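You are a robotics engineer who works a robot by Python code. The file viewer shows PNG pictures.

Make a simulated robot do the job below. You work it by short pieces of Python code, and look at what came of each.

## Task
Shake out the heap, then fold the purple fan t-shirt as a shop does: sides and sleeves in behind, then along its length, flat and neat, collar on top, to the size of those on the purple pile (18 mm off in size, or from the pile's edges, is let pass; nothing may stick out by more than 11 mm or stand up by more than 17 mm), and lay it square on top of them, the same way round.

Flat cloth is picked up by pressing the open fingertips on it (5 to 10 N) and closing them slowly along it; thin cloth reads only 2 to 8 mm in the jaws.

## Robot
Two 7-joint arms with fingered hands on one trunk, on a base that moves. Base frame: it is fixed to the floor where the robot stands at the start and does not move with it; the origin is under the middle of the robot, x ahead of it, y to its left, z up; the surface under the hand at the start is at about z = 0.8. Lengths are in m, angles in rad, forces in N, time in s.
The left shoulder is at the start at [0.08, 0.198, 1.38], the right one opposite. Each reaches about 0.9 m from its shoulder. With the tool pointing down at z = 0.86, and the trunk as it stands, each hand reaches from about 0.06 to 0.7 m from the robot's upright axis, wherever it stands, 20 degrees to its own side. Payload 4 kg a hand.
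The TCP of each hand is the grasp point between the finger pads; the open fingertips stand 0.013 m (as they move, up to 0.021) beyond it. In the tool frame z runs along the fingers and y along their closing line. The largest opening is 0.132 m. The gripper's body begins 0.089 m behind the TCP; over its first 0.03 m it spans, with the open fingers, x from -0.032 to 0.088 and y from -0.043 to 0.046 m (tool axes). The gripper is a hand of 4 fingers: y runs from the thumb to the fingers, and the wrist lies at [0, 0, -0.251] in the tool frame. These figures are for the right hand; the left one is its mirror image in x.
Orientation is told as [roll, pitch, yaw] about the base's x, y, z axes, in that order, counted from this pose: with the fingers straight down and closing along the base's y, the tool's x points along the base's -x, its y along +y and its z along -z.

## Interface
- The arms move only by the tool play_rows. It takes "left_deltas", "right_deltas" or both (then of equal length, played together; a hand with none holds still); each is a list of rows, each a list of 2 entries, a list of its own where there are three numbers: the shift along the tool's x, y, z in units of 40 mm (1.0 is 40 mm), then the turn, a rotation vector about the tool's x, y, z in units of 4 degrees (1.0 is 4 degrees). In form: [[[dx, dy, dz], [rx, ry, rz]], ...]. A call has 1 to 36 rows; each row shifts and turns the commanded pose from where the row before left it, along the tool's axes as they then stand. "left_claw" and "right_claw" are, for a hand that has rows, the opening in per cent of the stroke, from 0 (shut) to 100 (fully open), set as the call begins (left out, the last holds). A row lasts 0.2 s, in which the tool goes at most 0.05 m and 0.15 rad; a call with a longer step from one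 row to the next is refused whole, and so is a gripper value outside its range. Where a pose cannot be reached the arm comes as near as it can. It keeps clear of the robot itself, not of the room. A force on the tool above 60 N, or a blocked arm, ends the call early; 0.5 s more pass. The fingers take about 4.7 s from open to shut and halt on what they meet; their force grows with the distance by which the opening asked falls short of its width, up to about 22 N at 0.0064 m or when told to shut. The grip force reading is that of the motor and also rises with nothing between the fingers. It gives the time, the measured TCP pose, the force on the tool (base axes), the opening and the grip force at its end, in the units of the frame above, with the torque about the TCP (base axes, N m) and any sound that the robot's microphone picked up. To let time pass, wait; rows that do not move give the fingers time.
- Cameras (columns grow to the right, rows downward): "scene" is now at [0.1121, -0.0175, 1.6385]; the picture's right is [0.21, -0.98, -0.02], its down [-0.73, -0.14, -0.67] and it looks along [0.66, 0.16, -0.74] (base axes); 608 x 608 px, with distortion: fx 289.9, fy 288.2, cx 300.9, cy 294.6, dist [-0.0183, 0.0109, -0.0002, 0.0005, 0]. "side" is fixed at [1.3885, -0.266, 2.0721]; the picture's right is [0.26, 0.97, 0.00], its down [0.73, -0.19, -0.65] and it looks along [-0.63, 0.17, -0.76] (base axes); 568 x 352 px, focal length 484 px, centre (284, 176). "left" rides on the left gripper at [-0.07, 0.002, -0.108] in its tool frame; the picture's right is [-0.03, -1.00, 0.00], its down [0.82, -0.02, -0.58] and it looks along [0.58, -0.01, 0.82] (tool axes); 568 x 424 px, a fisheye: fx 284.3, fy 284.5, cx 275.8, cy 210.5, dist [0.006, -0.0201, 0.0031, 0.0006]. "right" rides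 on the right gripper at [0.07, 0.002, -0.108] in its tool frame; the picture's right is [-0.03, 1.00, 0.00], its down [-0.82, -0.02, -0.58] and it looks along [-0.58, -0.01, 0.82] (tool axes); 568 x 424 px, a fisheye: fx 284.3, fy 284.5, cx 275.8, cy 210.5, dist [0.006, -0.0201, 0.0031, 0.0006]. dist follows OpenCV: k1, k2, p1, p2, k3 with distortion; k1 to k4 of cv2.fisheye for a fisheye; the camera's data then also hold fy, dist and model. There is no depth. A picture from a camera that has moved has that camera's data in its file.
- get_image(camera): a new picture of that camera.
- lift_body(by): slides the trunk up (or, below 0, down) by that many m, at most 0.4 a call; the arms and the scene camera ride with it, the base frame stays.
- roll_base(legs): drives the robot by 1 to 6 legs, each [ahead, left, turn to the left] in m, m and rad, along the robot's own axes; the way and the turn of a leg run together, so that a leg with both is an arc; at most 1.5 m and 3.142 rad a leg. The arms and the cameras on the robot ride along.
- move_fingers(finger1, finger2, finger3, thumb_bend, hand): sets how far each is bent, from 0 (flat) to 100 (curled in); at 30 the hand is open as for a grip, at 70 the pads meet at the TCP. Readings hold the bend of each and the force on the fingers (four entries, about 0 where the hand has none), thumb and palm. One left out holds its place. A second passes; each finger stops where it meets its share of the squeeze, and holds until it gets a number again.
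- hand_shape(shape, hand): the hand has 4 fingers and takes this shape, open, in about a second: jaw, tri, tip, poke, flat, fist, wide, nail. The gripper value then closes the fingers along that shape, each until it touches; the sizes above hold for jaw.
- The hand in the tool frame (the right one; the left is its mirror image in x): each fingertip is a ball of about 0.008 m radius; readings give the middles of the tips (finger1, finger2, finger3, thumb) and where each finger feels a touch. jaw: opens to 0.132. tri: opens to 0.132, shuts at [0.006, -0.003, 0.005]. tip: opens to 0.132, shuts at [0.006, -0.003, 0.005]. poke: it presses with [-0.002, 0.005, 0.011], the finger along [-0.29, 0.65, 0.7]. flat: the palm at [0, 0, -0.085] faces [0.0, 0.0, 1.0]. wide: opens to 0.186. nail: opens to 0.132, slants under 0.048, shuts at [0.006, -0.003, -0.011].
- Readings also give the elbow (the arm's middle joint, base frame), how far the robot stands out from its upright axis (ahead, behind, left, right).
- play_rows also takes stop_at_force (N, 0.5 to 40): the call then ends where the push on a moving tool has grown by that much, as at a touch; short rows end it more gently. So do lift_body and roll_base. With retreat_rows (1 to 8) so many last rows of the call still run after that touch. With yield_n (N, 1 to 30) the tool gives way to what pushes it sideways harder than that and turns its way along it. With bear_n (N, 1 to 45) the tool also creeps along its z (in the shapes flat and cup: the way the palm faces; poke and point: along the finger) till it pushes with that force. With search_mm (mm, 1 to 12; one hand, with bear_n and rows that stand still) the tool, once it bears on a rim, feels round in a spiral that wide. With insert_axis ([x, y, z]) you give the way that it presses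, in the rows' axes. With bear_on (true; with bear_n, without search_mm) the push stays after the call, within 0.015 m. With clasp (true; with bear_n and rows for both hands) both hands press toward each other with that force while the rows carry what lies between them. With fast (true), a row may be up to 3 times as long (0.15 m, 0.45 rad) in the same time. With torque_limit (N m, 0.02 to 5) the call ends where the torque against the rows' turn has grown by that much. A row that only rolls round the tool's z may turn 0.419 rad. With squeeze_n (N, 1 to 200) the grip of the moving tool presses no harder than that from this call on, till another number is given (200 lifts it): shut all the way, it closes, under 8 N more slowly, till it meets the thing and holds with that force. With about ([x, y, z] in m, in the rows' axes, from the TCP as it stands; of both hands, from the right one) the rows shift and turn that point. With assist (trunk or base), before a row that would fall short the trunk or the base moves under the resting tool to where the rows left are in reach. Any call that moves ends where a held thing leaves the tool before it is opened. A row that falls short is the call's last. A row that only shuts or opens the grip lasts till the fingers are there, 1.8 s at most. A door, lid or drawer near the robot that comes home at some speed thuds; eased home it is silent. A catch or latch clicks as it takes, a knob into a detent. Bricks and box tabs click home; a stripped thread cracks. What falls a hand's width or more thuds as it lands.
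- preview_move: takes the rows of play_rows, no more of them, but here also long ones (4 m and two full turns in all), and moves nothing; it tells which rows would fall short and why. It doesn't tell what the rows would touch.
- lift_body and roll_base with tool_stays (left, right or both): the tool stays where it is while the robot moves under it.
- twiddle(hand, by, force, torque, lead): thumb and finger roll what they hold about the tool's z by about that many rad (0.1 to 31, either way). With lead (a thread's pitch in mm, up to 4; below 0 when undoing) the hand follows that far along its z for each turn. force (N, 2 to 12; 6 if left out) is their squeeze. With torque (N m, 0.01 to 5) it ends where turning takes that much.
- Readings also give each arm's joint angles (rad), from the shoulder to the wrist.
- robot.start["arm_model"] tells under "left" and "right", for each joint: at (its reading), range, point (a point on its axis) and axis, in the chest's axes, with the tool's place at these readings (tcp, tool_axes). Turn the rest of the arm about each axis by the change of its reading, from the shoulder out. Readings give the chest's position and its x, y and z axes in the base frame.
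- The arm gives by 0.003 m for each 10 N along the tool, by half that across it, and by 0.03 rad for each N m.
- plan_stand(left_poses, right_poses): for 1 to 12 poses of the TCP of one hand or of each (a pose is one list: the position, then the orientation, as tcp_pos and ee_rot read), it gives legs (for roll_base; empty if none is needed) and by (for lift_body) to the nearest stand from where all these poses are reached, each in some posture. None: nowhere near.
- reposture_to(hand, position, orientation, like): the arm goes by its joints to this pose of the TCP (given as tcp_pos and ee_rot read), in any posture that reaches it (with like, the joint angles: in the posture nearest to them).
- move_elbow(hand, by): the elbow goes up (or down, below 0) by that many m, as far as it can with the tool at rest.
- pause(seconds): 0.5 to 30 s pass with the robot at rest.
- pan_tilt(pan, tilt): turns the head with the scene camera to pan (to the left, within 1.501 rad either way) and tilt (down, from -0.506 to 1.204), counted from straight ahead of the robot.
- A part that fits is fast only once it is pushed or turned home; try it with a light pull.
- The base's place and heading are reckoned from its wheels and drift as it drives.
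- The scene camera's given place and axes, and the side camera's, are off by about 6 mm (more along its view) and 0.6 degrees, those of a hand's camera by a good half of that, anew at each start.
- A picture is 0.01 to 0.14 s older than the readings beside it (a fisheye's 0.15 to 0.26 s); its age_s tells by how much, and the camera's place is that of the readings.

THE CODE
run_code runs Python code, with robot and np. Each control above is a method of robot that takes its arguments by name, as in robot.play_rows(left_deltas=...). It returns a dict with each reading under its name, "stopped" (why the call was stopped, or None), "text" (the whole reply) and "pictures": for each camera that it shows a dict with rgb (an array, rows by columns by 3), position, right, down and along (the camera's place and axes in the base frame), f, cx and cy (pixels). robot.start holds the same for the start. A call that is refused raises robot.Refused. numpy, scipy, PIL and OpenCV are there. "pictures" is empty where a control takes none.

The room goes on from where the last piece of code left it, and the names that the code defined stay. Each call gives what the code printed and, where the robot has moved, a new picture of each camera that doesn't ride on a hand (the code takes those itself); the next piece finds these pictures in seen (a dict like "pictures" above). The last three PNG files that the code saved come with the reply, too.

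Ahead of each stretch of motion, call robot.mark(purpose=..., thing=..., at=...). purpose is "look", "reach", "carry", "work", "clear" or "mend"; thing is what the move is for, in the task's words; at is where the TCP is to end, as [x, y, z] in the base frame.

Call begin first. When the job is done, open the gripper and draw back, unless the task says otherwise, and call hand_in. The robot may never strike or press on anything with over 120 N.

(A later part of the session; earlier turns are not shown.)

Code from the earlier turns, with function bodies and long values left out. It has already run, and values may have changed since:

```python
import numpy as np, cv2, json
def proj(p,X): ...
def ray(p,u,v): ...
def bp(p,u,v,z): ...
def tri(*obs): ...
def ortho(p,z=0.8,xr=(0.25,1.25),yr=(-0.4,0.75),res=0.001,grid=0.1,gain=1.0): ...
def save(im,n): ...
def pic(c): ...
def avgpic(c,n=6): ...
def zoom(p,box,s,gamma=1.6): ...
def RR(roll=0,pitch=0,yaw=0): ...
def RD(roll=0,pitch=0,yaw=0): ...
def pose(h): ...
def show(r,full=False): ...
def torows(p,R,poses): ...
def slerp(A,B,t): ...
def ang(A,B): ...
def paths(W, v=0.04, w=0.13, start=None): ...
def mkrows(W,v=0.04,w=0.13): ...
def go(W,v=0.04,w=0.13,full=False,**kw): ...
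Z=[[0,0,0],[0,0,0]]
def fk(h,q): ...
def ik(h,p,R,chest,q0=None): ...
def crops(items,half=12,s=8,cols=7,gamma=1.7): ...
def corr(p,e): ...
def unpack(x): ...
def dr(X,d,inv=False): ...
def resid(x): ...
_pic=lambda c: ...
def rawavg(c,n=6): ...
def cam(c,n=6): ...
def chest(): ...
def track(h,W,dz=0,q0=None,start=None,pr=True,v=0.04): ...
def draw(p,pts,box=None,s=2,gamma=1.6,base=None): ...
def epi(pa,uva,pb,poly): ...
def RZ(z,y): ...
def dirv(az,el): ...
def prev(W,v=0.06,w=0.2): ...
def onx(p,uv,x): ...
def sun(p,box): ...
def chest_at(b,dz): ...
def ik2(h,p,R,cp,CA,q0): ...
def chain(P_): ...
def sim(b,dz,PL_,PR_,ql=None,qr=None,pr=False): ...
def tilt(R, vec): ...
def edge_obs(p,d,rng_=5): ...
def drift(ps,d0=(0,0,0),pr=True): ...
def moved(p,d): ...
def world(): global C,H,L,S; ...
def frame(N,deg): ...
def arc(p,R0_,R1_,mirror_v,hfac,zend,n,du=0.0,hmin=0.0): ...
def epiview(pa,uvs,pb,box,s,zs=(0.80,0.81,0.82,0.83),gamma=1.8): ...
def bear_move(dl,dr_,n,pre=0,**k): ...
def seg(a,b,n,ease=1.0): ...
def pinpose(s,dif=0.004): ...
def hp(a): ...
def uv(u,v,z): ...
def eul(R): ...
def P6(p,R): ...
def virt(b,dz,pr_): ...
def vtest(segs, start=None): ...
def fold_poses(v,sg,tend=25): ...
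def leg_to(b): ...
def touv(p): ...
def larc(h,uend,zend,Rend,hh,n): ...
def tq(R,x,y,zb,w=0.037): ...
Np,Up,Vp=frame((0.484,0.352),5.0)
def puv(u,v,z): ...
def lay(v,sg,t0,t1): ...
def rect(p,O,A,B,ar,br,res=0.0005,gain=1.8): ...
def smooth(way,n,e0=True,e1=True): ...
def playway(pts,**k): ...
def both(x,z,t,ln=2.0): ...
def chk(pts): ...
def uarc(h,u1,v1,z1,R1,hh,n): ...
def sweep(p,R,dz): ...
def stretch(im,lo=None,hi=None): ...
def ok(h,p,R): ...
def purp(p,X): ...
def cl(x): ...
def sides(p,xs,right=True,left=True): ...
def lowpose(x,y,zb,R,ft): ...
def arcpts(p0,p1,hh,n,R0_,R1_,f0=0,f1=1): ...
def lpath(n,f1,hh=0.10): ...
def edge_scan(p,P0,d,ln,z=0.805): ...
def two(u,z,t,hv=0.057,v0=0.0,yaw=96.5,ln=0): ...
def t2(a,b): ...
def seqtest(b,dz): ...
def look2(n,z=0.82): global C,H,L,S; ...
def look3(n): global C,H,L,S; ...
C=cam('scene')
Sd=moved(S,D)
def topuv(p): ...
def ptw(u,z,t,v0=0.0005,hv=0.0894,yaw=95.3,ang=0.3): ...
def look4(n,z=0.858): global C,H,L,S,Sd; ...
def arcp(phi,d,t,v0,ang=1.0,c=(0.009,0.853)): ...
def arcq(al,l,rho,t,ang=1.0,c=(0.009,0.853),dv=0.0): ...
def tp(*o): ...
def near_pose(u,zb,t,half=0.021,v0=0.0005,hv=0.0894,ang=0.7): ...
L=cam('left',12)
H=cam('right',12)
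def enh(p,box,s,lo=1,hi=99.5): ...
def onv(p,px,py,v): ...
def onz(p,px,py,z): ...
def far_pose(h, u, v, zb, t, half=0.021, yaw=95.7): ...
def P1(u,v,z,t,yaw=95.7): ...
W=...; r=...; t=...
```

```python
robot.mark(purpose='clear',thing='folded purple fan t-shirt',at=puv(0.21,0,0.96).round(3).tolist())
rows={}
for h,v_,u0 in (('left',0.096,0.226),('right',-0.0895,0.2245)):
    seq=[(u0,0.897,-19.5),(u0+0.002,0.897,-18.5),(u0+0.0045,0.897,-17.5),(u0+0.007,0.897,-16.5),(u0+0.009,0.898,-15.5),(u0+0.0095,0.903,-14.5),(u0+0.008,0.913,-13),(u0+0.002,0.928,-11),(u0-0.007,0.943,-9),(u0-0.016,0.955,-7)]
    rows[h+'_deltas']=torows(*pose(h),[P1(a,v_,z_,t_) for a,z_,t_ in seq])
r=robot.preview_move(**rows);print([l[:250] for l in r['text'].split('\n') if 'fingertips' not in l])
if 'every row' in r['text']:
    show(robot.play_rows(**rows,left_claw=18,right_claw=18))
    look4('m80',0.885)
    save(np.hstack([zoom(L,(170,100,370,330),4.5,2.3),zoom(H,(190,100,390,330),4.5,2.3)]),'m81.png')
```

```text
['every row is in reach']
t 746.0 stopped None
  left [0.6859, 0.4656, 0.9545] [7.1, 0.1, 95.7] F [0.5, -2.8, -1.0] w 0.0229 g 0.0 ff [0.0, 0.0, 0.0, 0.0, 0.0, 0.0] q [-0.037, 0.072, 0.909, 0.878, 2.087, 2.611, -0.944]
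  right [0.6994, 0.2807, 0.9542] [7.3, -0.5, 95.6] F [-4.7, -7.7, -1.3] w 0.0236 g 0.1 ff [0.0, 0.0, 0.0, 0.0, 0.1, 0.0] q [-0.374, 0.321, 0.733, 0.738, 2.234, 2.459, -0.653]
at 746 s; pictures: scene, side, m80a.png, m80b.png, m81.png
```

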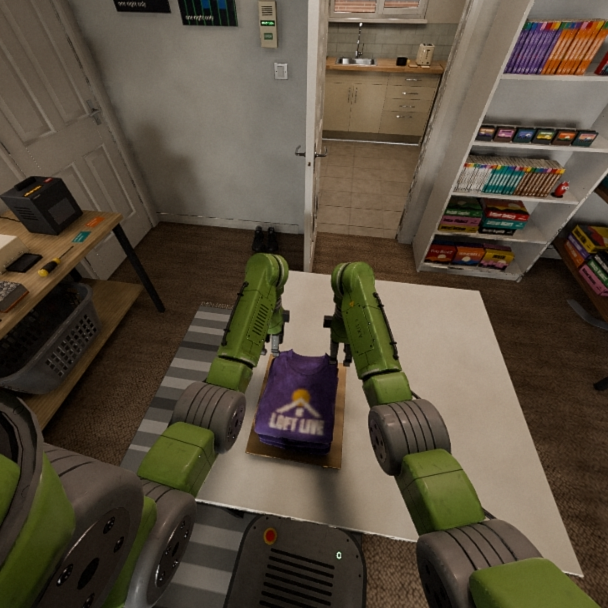

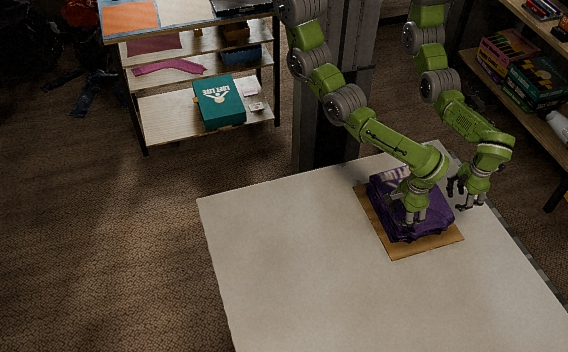

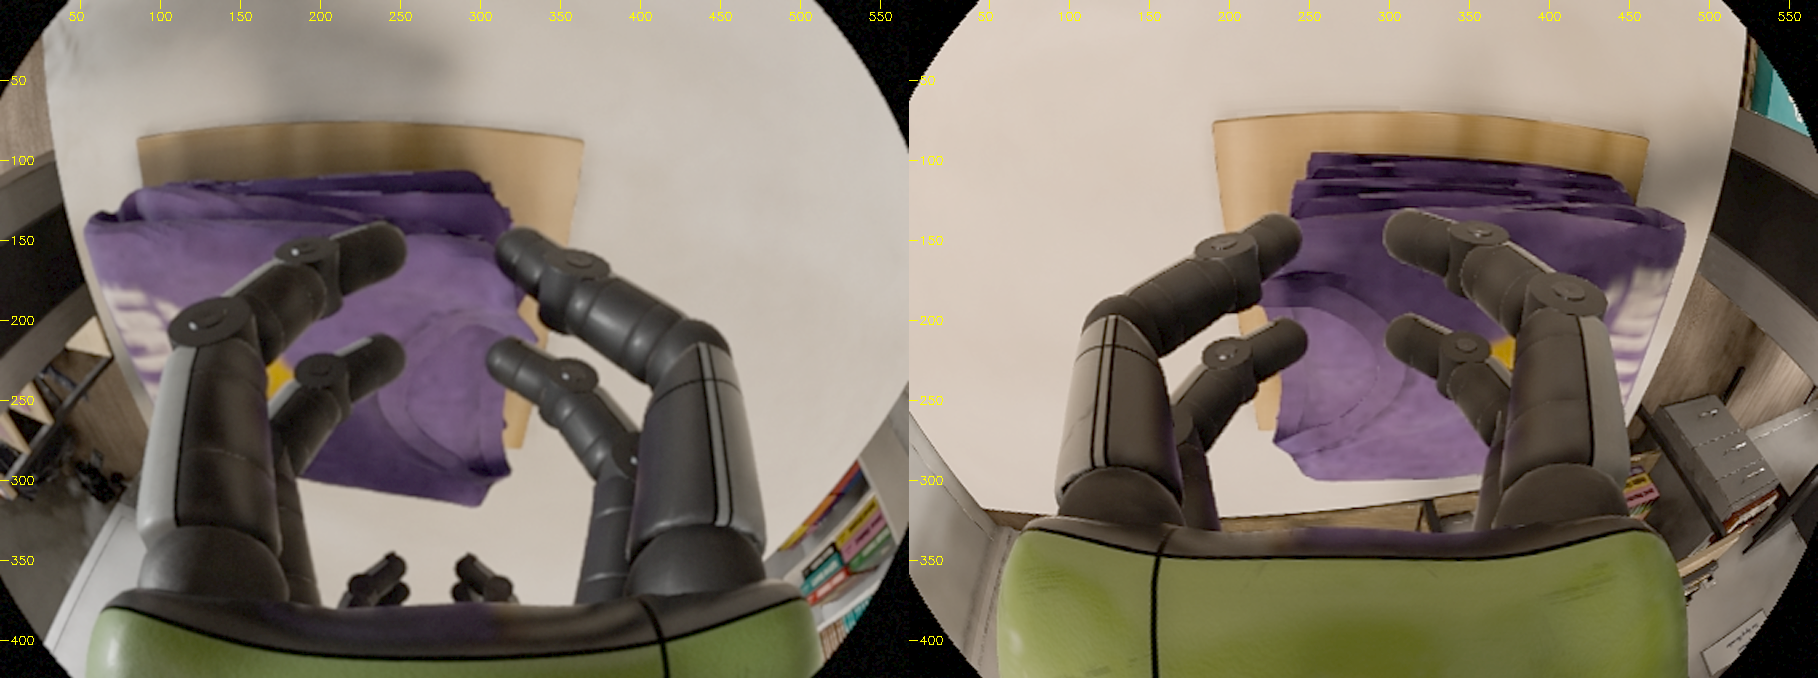

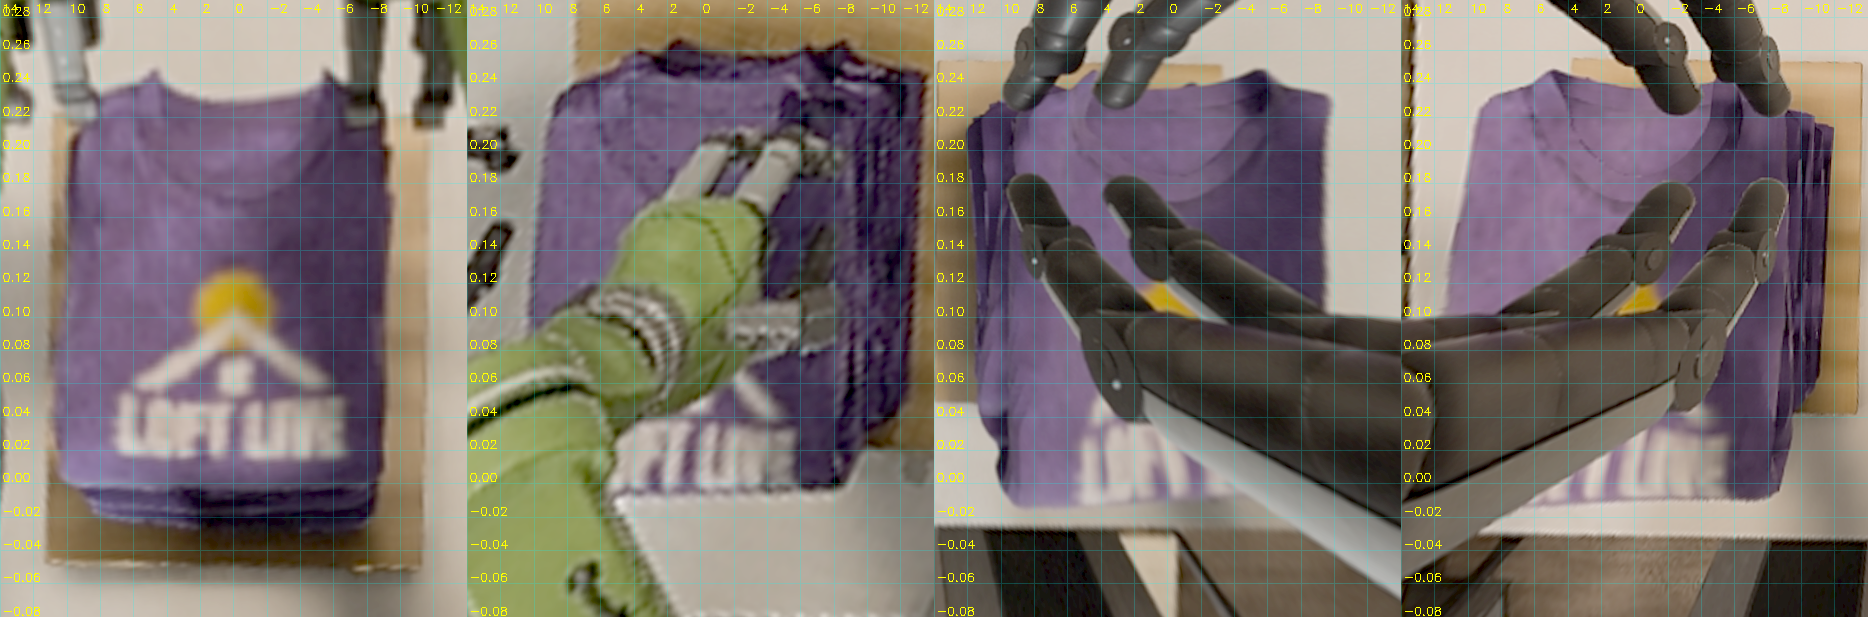

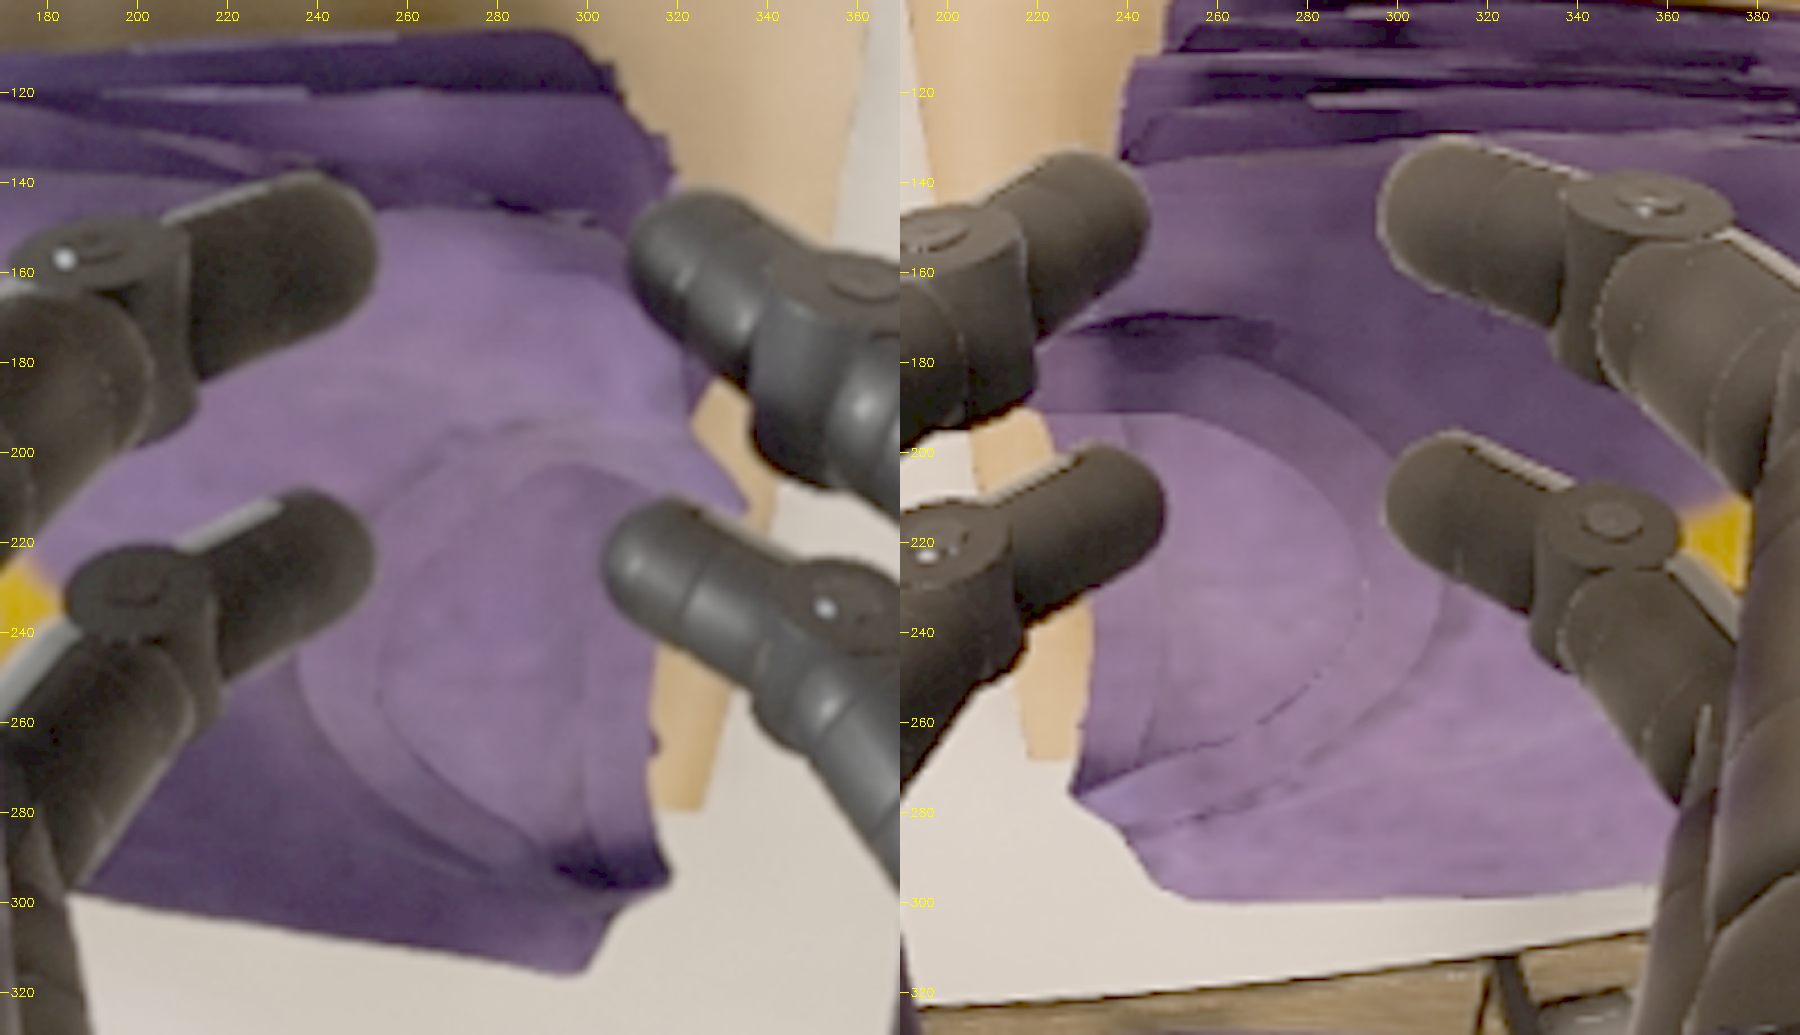

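```python
save(zoom(C,(240,340,355,470),8,2.3),'m82.png')
save(np.hstack([zoom(L,(40,95,350,330),3.05,2.3),zoom(H,(205,85,515,320),3.05,2.3)]),'m83.png')
save(zoom(Sd,(355,150,465,250),9,2.3),'m84.png')
for p in (C,Sd,L,H): print(topuv(p['position']),p['position'][2])
```

```text
(-0.20450265018555375, -0.03813873827136376) 1.6441829731363802
(0.8584850803652395, -0.6779017447264237) 2.072718957246256
(0.2209255740635833, 0.16553735398079758) 1.0601536422148994
(0.2218187098777714, -0.16152700000960682) 1.0708193923743186
at 746 s; pictures: m82.png, m83.png, m84.png
```

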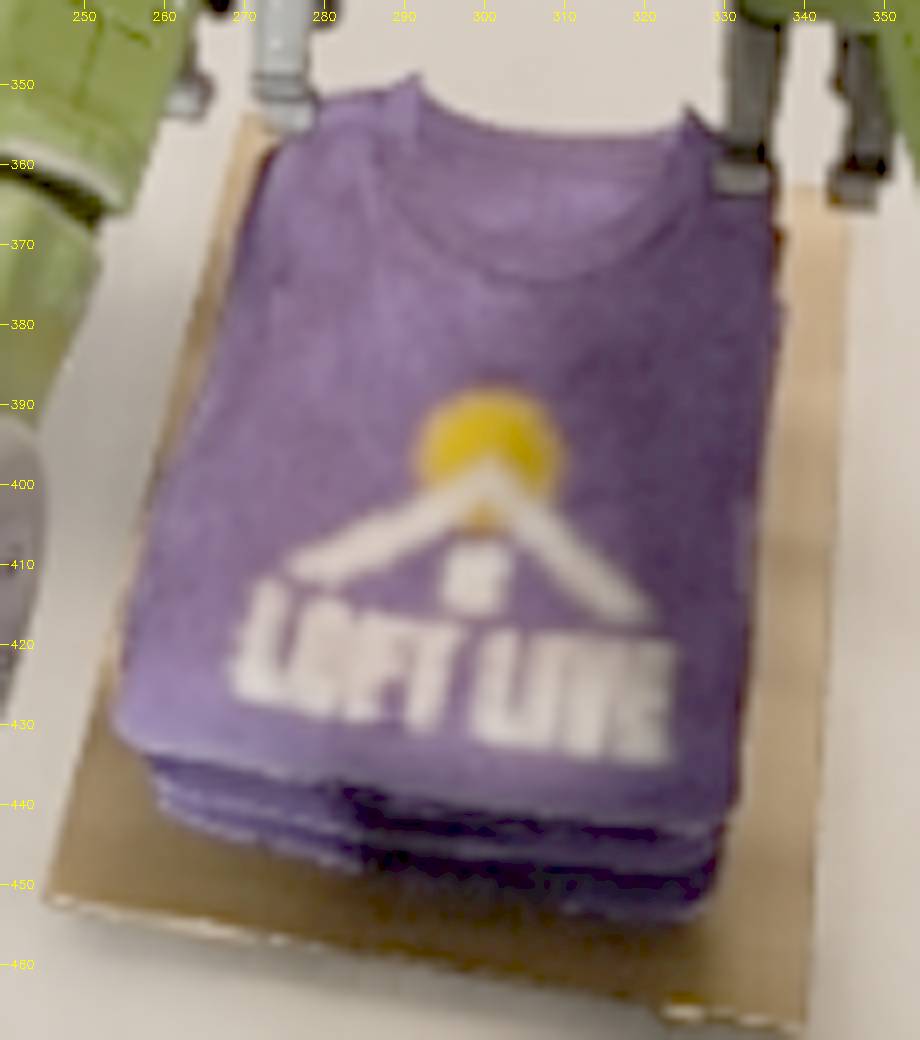

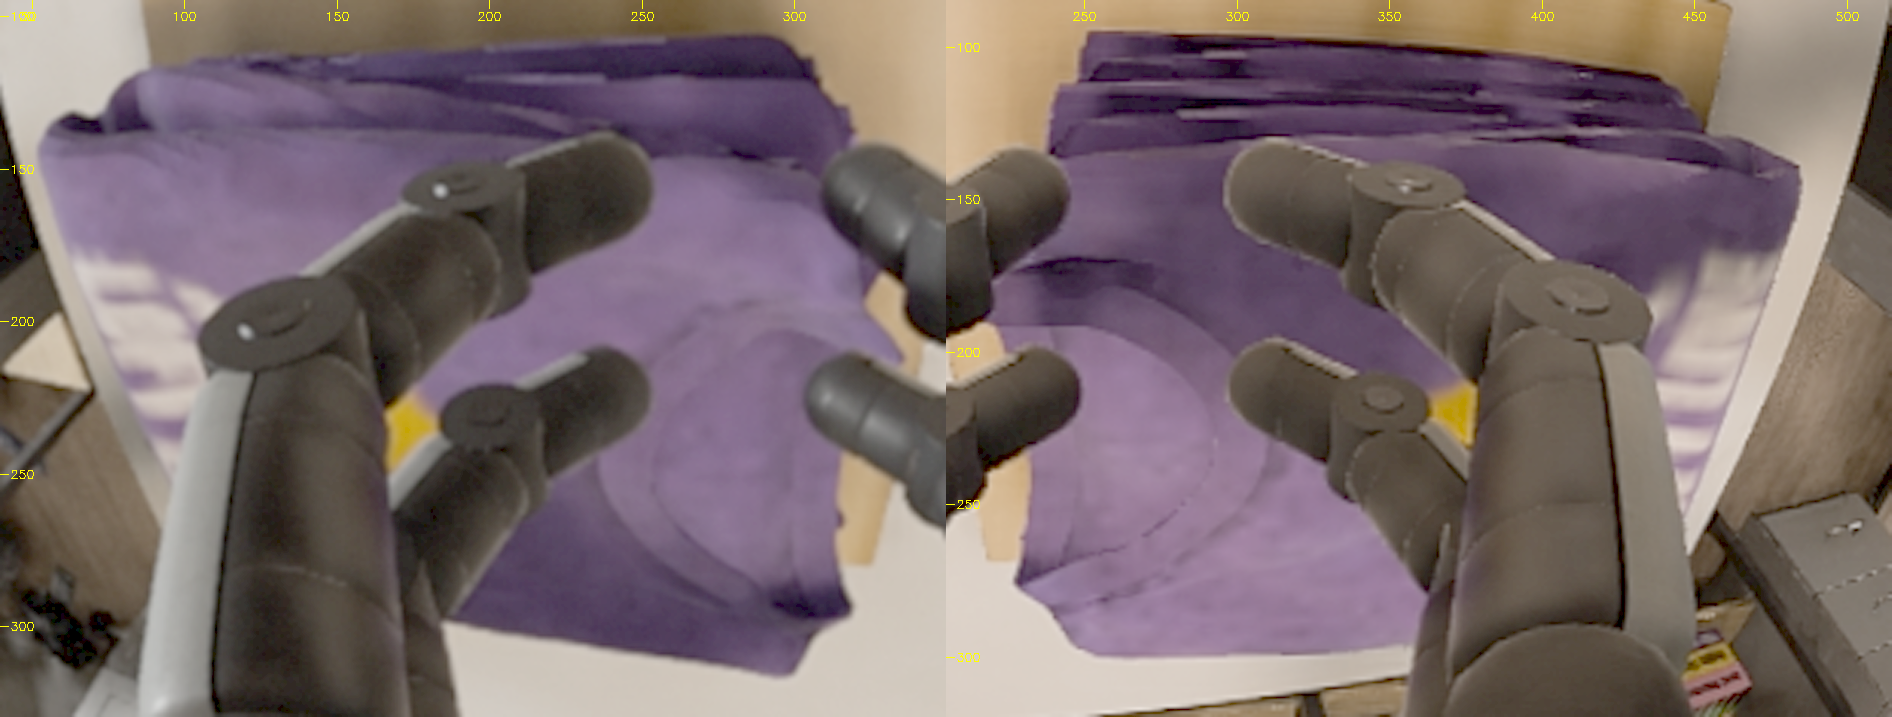

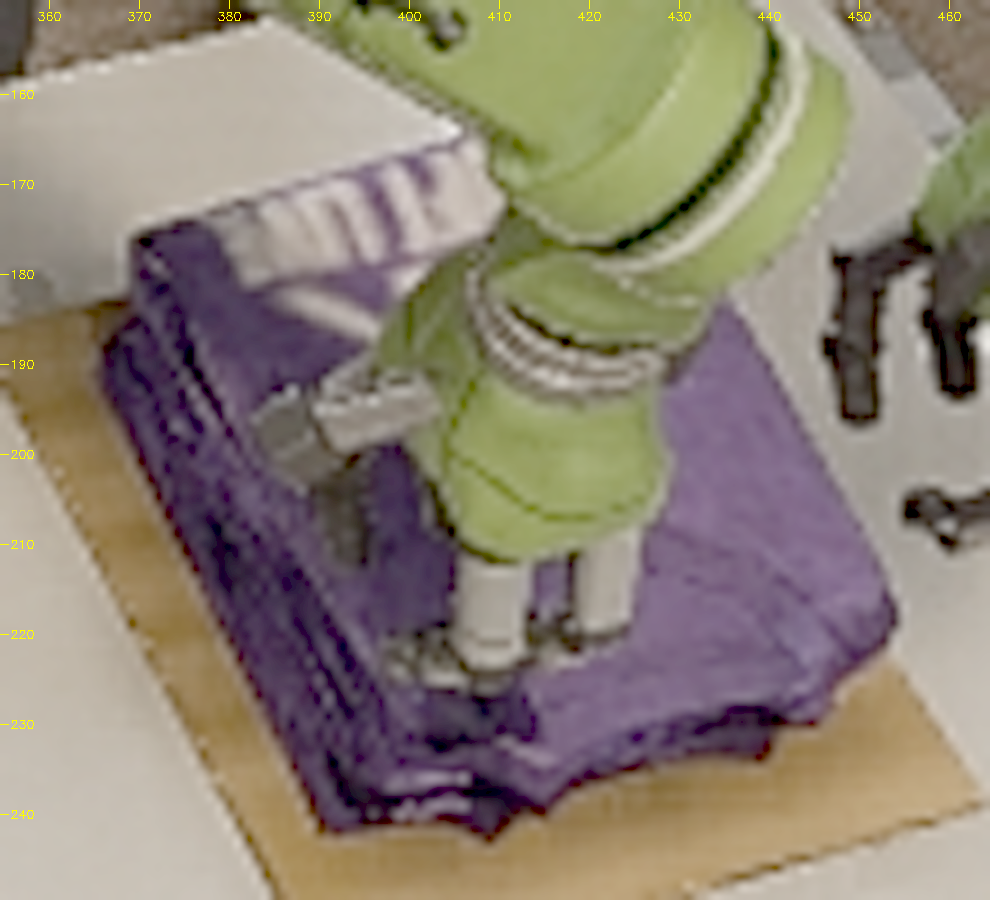

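```python
print('L neck',tp((C,291.7,349),(L,335,212),(H,227,276)))
print('R neck',tp((C,325.7,353),(L,319,295)))
print('R shoulder corner',tp((L,298,316),(H,240,137)))
print('L shoulder corner',tp((L,310,155),(H,251,299)))
print('front neck low',tp((C,306,375),(L,254,256),(H,293,232)))
print('left fold corner',tp((C,253.8,429),(L,53,142)))
print('right fold corner',tp((C,330.8,439),(H,484,139),(Sd,369,176)))
print('E top right',tp((C,324,420),(Sd,381.5,181.5),(H,453,168)))
print('E bottom right',tp((C,323,435.3),(Sd,378,174),(H,478,168)))
print('L bottom left',tp((C,268.3,426),(L,65,177)))
print('L top left',tp((C,271,412),(L,90,181)))
print('sun far',tp((C,301,388),(L,184,238),(H,362,219)))
print('left side silhouette from H',[onv(H,px,py,0.075) for px,py in ((251,299),(280,300),(310,299),(340,297),(357,296))])
print('right side silhouette from L',[onv(L,px,py,-0.07) for px,py in ((298,316),(270,313),(240,308),(210,303),(185,298))])
```

```text
L neck (array([0.2471, 0.0463]), np.float64(0.887), array([0.0012, 0.0004, 0.0011]))
R neck (array([ 0.2484, -0.056 ]), np.float64(0.8841), array([0.0005, 0.0005]))
R shoulder corner (array([ 0.2272, -0.0912]), np.float64(0.8883), array([0.0043, 0.0043]))
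L shoulder corner (array([0.2262, 0.089 ]), np.float64(0.8864), array([0.0019, 0.0019]))
front neck low (array([ 0.1805, -0.0055]), np.float64(0.885), array([0.0105, 0.0065, 0.0063]))
left fold corner (array([0.0041, 0.1   ]), np.float64(0.8966), array([0.0022, 0.0022]))
right fold corner (array([ 0.0058, -0.0887]), np.float64(0.8935), array([0.0026, 0.0011, 0.0017]))
E top right (array([ 0.046, -0.066]), np.float64(0.9027), array([0.0003, 0.0019, 0.0018]))
E bottom right (array([ 0.0117, -0.0645]), np.float64(0.9016), array([0.0025, 0.0015, 0.001 ]))
L bottom left (array([0.0141, 0.0667]), np.float64(0.9019), array([0.001, 0.001]))
L top left (array([0.0483, 0.0661]), np.float64(0.9035), array([0.0018, 0.0018]))
sun far (array([ 0.1228, -0.0008]), np.float64(0.8859), array([0.006 , 0.002 , 0.0056]))
left side silhouette from H [(0.2277, np.float64(0.8967)), (0.1987, np.float64(0.902)), (0.1686, np.float64(0.9056)), (0.1375, np.float64(0.909)), (0.1195, np.float64(0.9115))]
right side silhouette from L [(0.2306, np.float64(0.9025)), (0.2032, np.float64(0.9027)), (0.173, np.float64(0.9017)), (0.1418, np.float64(0.9016)), (0.1141, np.float64(0.9013))]
at 746 s; pictures: none, as the robot has not moved
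```

```python
robot.mark(purpose='reach',thing='folded purple fan t-shirt: puffy ends of the fold',at=puv(0.036,0.004,0.93).round(3).tolist())
W={'left':[P1(0.12,0.085,0.955,-3),P1(0.06,0.072,0.95,0),P1(0.036,0.068,0.94,0)],'right':[P1(0.12,-0.077,0.955,-3),P1(0.06,-0.062,0.95,0),P1(0.036,-0.058,0.94,0)]}
r=prev({h:W[h]+[(W[h][-1][0]-np.array([0,0,0.055]),W[h][-1][1])] for h in W},v=0.02)
if 'every row' in r['text']:
    go(W,v=0.02,left_claw=16,right_claw=16)
    look4('m85',0.895)
    ims=[rect(H,puv(0,0.08,0),np.array([0,0,1.]),Up,(0.84,0.94),(-0.03,0.26),res=0.00031,gain=2.2),rect(L,puv(0,-0.07,0),np.array([0,0,1.]),Up,(0.84,0.94),(-0.03,0.26),res=0.00031,gain=2.2)]
    save(np.hstack(ims),'m86.png')
```

```text
14 rows: ['every row is in reach']
t 748.8 stopped None
  left [0.5127, 0.423, 0.9403] [0.2, 0.0, 95.6] F [1.3, -2.9, 0.1] w 0.0205 g 0.0 ff [0.0, 0.0, 0.0, 0.1, 0.0, 0.1] q [-0.216, -0.705, 1.058, 1.6, 2.112, 2.559, -0.728]
  right [0.5245, 0.2964, 0.9405] [-0.1, 0.4, 95.9] F [-4.3, -4.9, -0.5] w 0.0216 g 0.1 ff [0.1, 0.0, 0.1, 0.0, 0.0, 0.0] q [-0.639, -0.422, 1.016, 1.36, 2.107, 2.553, -0.48]
at 749 s; pictures: scene, side, m85a.png, m85b.png, m86.png
```

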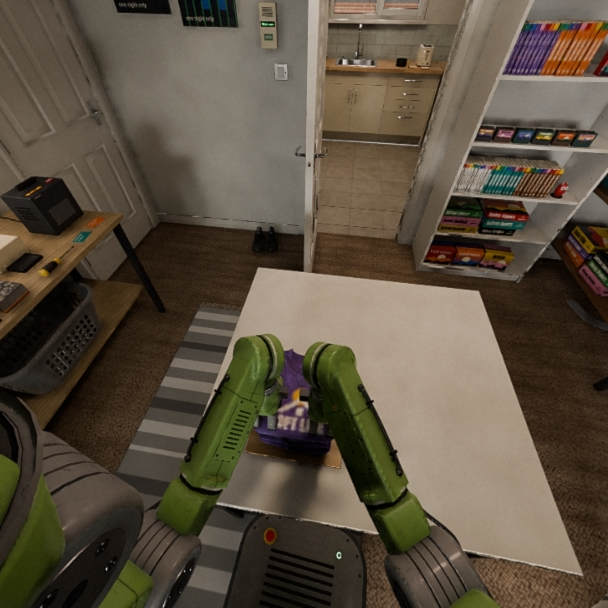

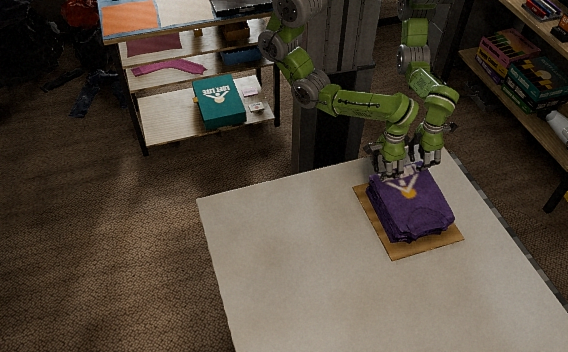

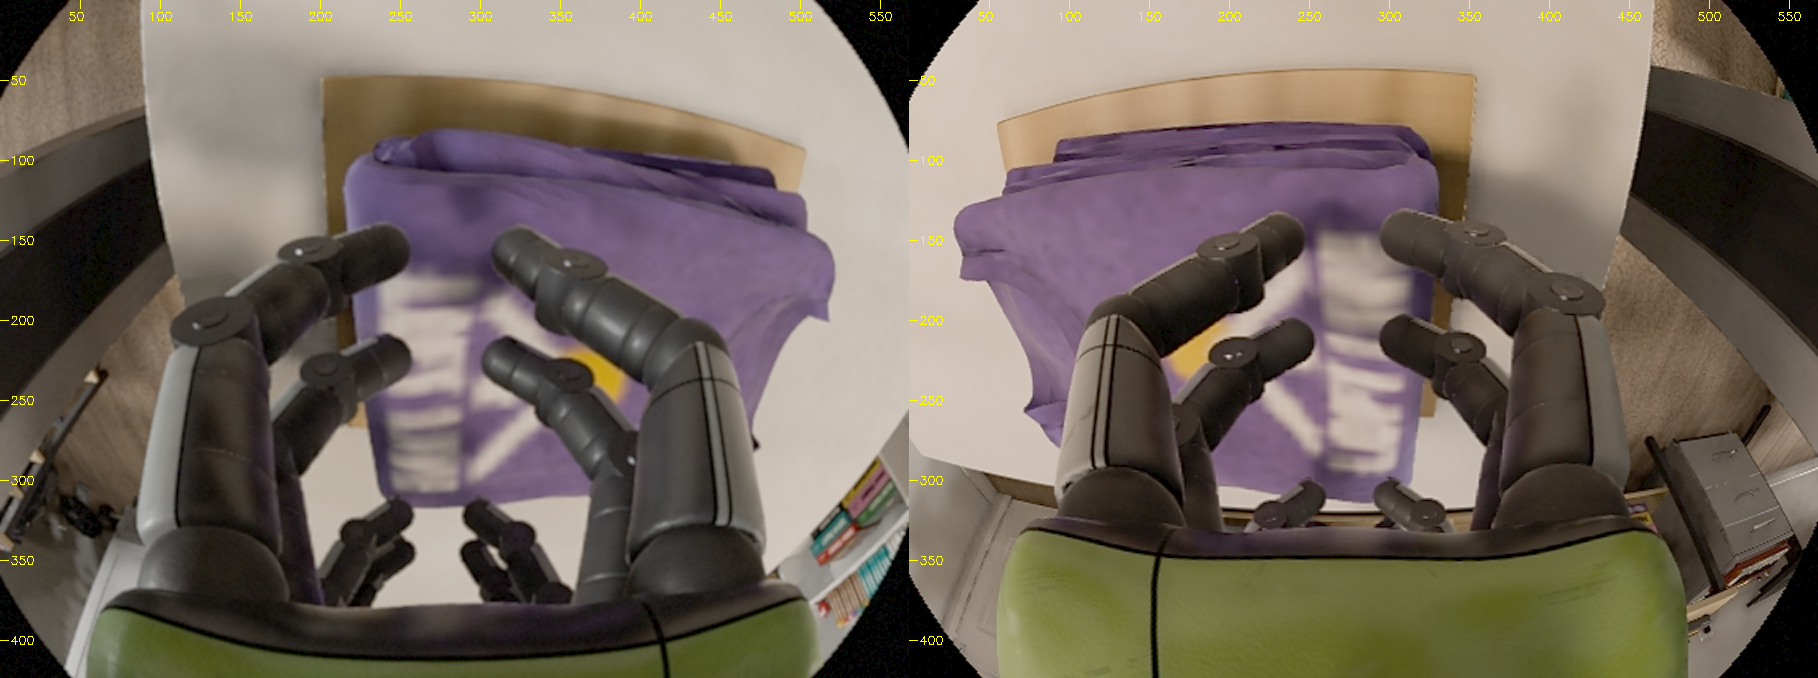

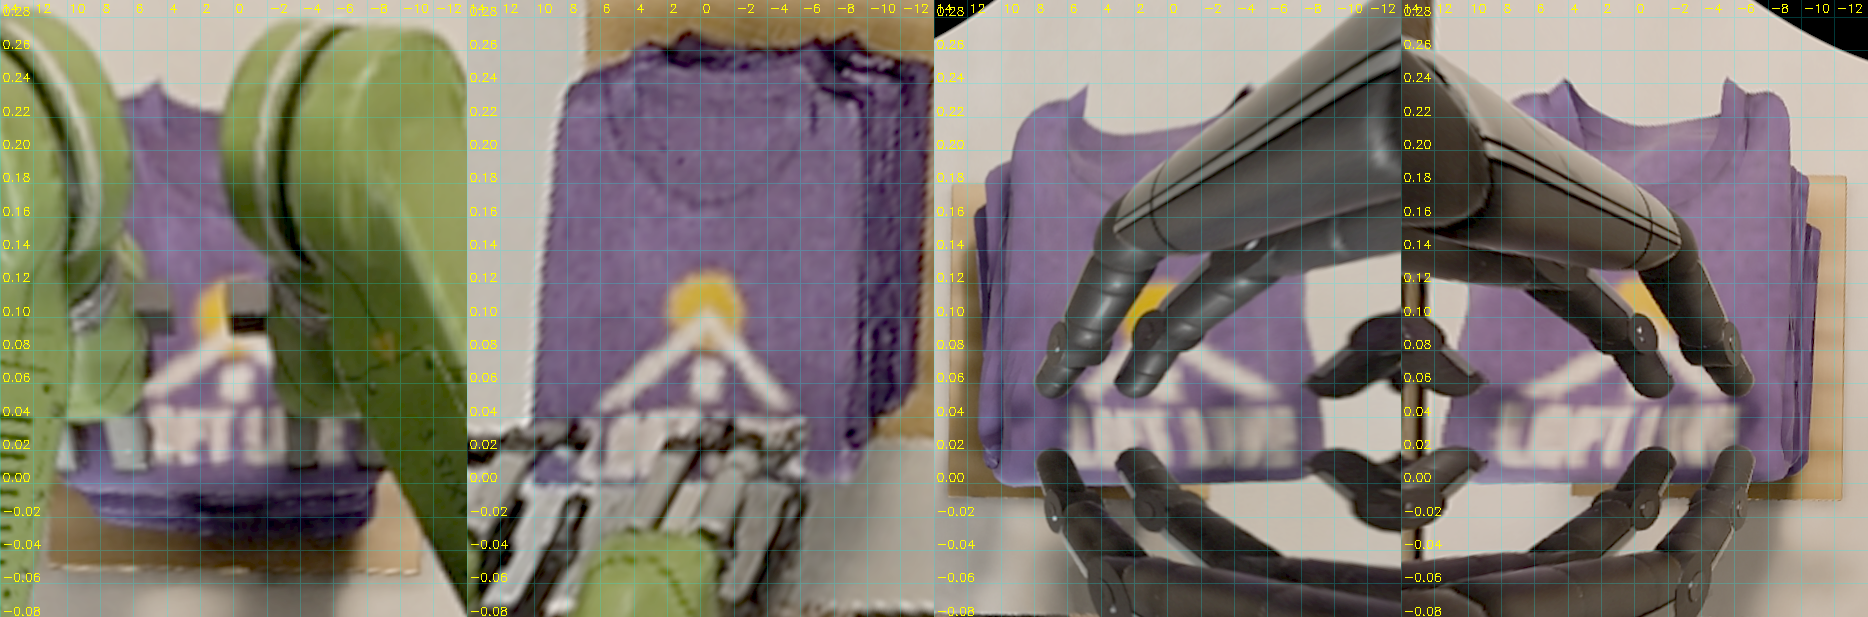

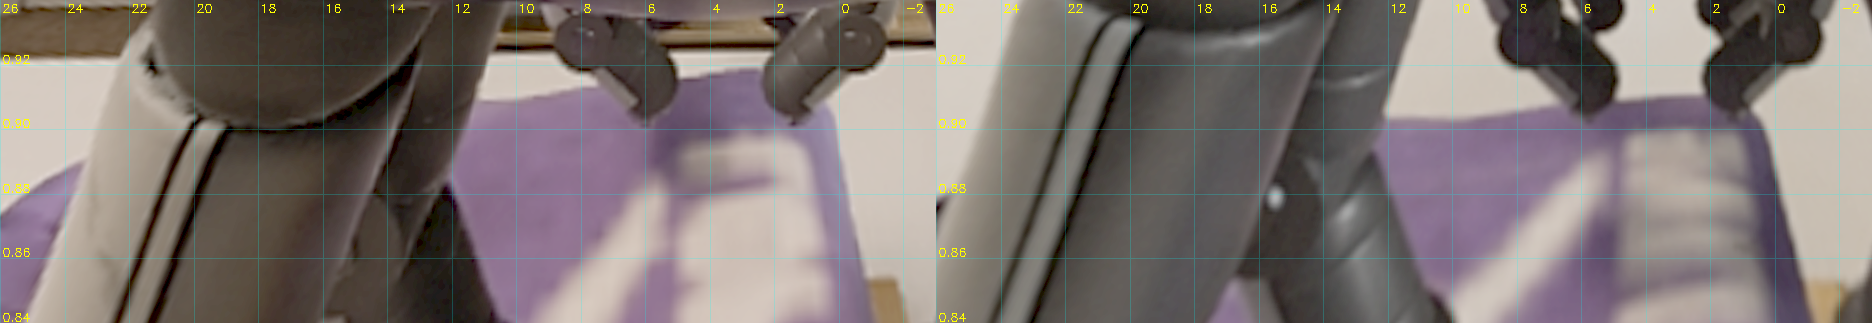

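```python
Lb,Hb,Cb,Sb=L,H,C,Sd
robot.mark(purpose='work',thing='folded purple fan t-shirt: pat the fold flat',at=puv(0.036,0.004,0.89).round(3).tolist())
W={'left':[P1(0.036,0.069,0.915,0),P1(0.036,0.069,0.897,0)],'right':[P1(0.036,-0.058,0.915,0),P1(0.036,-0.058,0.897,0)]}
go(W,v=0.008)
show(robot.play_rows(left_deltas=[Z]*7,right_deltas=[Z]*7,bear_n=5))
L1=cam('left',2);H1=cam('right',2)
W={'left':[P1(0.036,0.069,0.905,0),P1(0.036,0.068,0.94,0)],'right':[P1(0.036,-0.058,0.905,0),P1(0.036,-0.058,0.94,0)]}
go(W,v=0.012)
look4('m87',0.895)
ims=[rect(H,puv(0,0.08,0),np.array([0,0,1.]),Up,(0.84,0.94),(-0.03,0.26),res=0.00031,gain=2.2),rect(L,puv(0,-0.07,0),np.array([0,0,1.]),Up,(0.84,0.94),(-0.03,0.26),res=0.00031,gain=2.2)]
save(np.vstack([np.hstack(ims),np.hstack([zoom(L1,(0,60,568,330),1.648,1.8),zoom(H1,(0,60,568,330),1.648,1.8)])[:,:np.hstack(ims).shape[1]]]),'m88.png')
```

```text
t 751.4 stopped None
  left [0.5142, 0.4239, 0.8975] [-0.2, 0.0, 95.6] F [-0.7, -2.4, 1.4] w 0.0227 g 4.0 ff [0.0, 0.1, 0.0, 0.0, 0.0, 0.0] q [-0.215, -0.642, 0.899, 1.6, 2.262, 2.354, -0.578]
  right [0.5242, 0.2979, 0.8967] [0.1, -0.1, 95.9] F [-4.1, -4.7, 2.4] w 0.0203 g 0.1 ff [0.1, 0.1, 0.0, 0.1, 0.0, 0.0] q [-0.637, -0.36, 0.831, 1.393, 2.253, 2.372, -0.342]
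t 753.5 stopped None
  left [0.5142, 0.4237, 0.8924] [-0.3, 0.0, 95.7] F [-0.5, -2.4, 4.9] w 0.0148 g 0.6 ff [0.0, 0.1, 0.0, 0.0, 0.0, 0.1] q [-0.215, -0.634, 0.878, 1.6, 2.279, 2.33, -0.56]
  right [0.5245, 0.2974, 0.8945] [0.0, -0.1, 95.9] F [-3.9, -5.6, 3.4] w 0.0218 g 0.1 ff [0.0, 0.1, 0.0, 0.0, 0.0, 0.0] q [-0.635, -0.356, 0.822, 1.393, 2.26, 2.361, -0.337]
t 754.8 stopped stopped in row 5 (left hand): the held thing left the tool; the commanded pose is now the measured one
  left [0.5139, 0.4234, 0.9359] [-0.3, 0.0, 95.6] F [-0.1, -3.2, -1.9] w 0.022 g 0.0 ff [0.0, 0.0, 0.0, 0.0, 0.0, 0.0] q [-0.216, -0.707, 1.047, 1.597, 2.149, 2.51, -0.691]
  right [0.525, 0.2972, 0.9365] [-0.1, -0.1, 95.4] F [-4.9, -5.6, 0.0] w 0.0211 g 0.1 ff [0.0, 0.0, 0.1, 0.0, 0.1, 0.0] q [-0.635, -0.41, 0.979, 1.379, 2.133, 2.534, -0.457]
at 755 s; pictures: scene, side, m87a.png, m87b.png, m88.png
```

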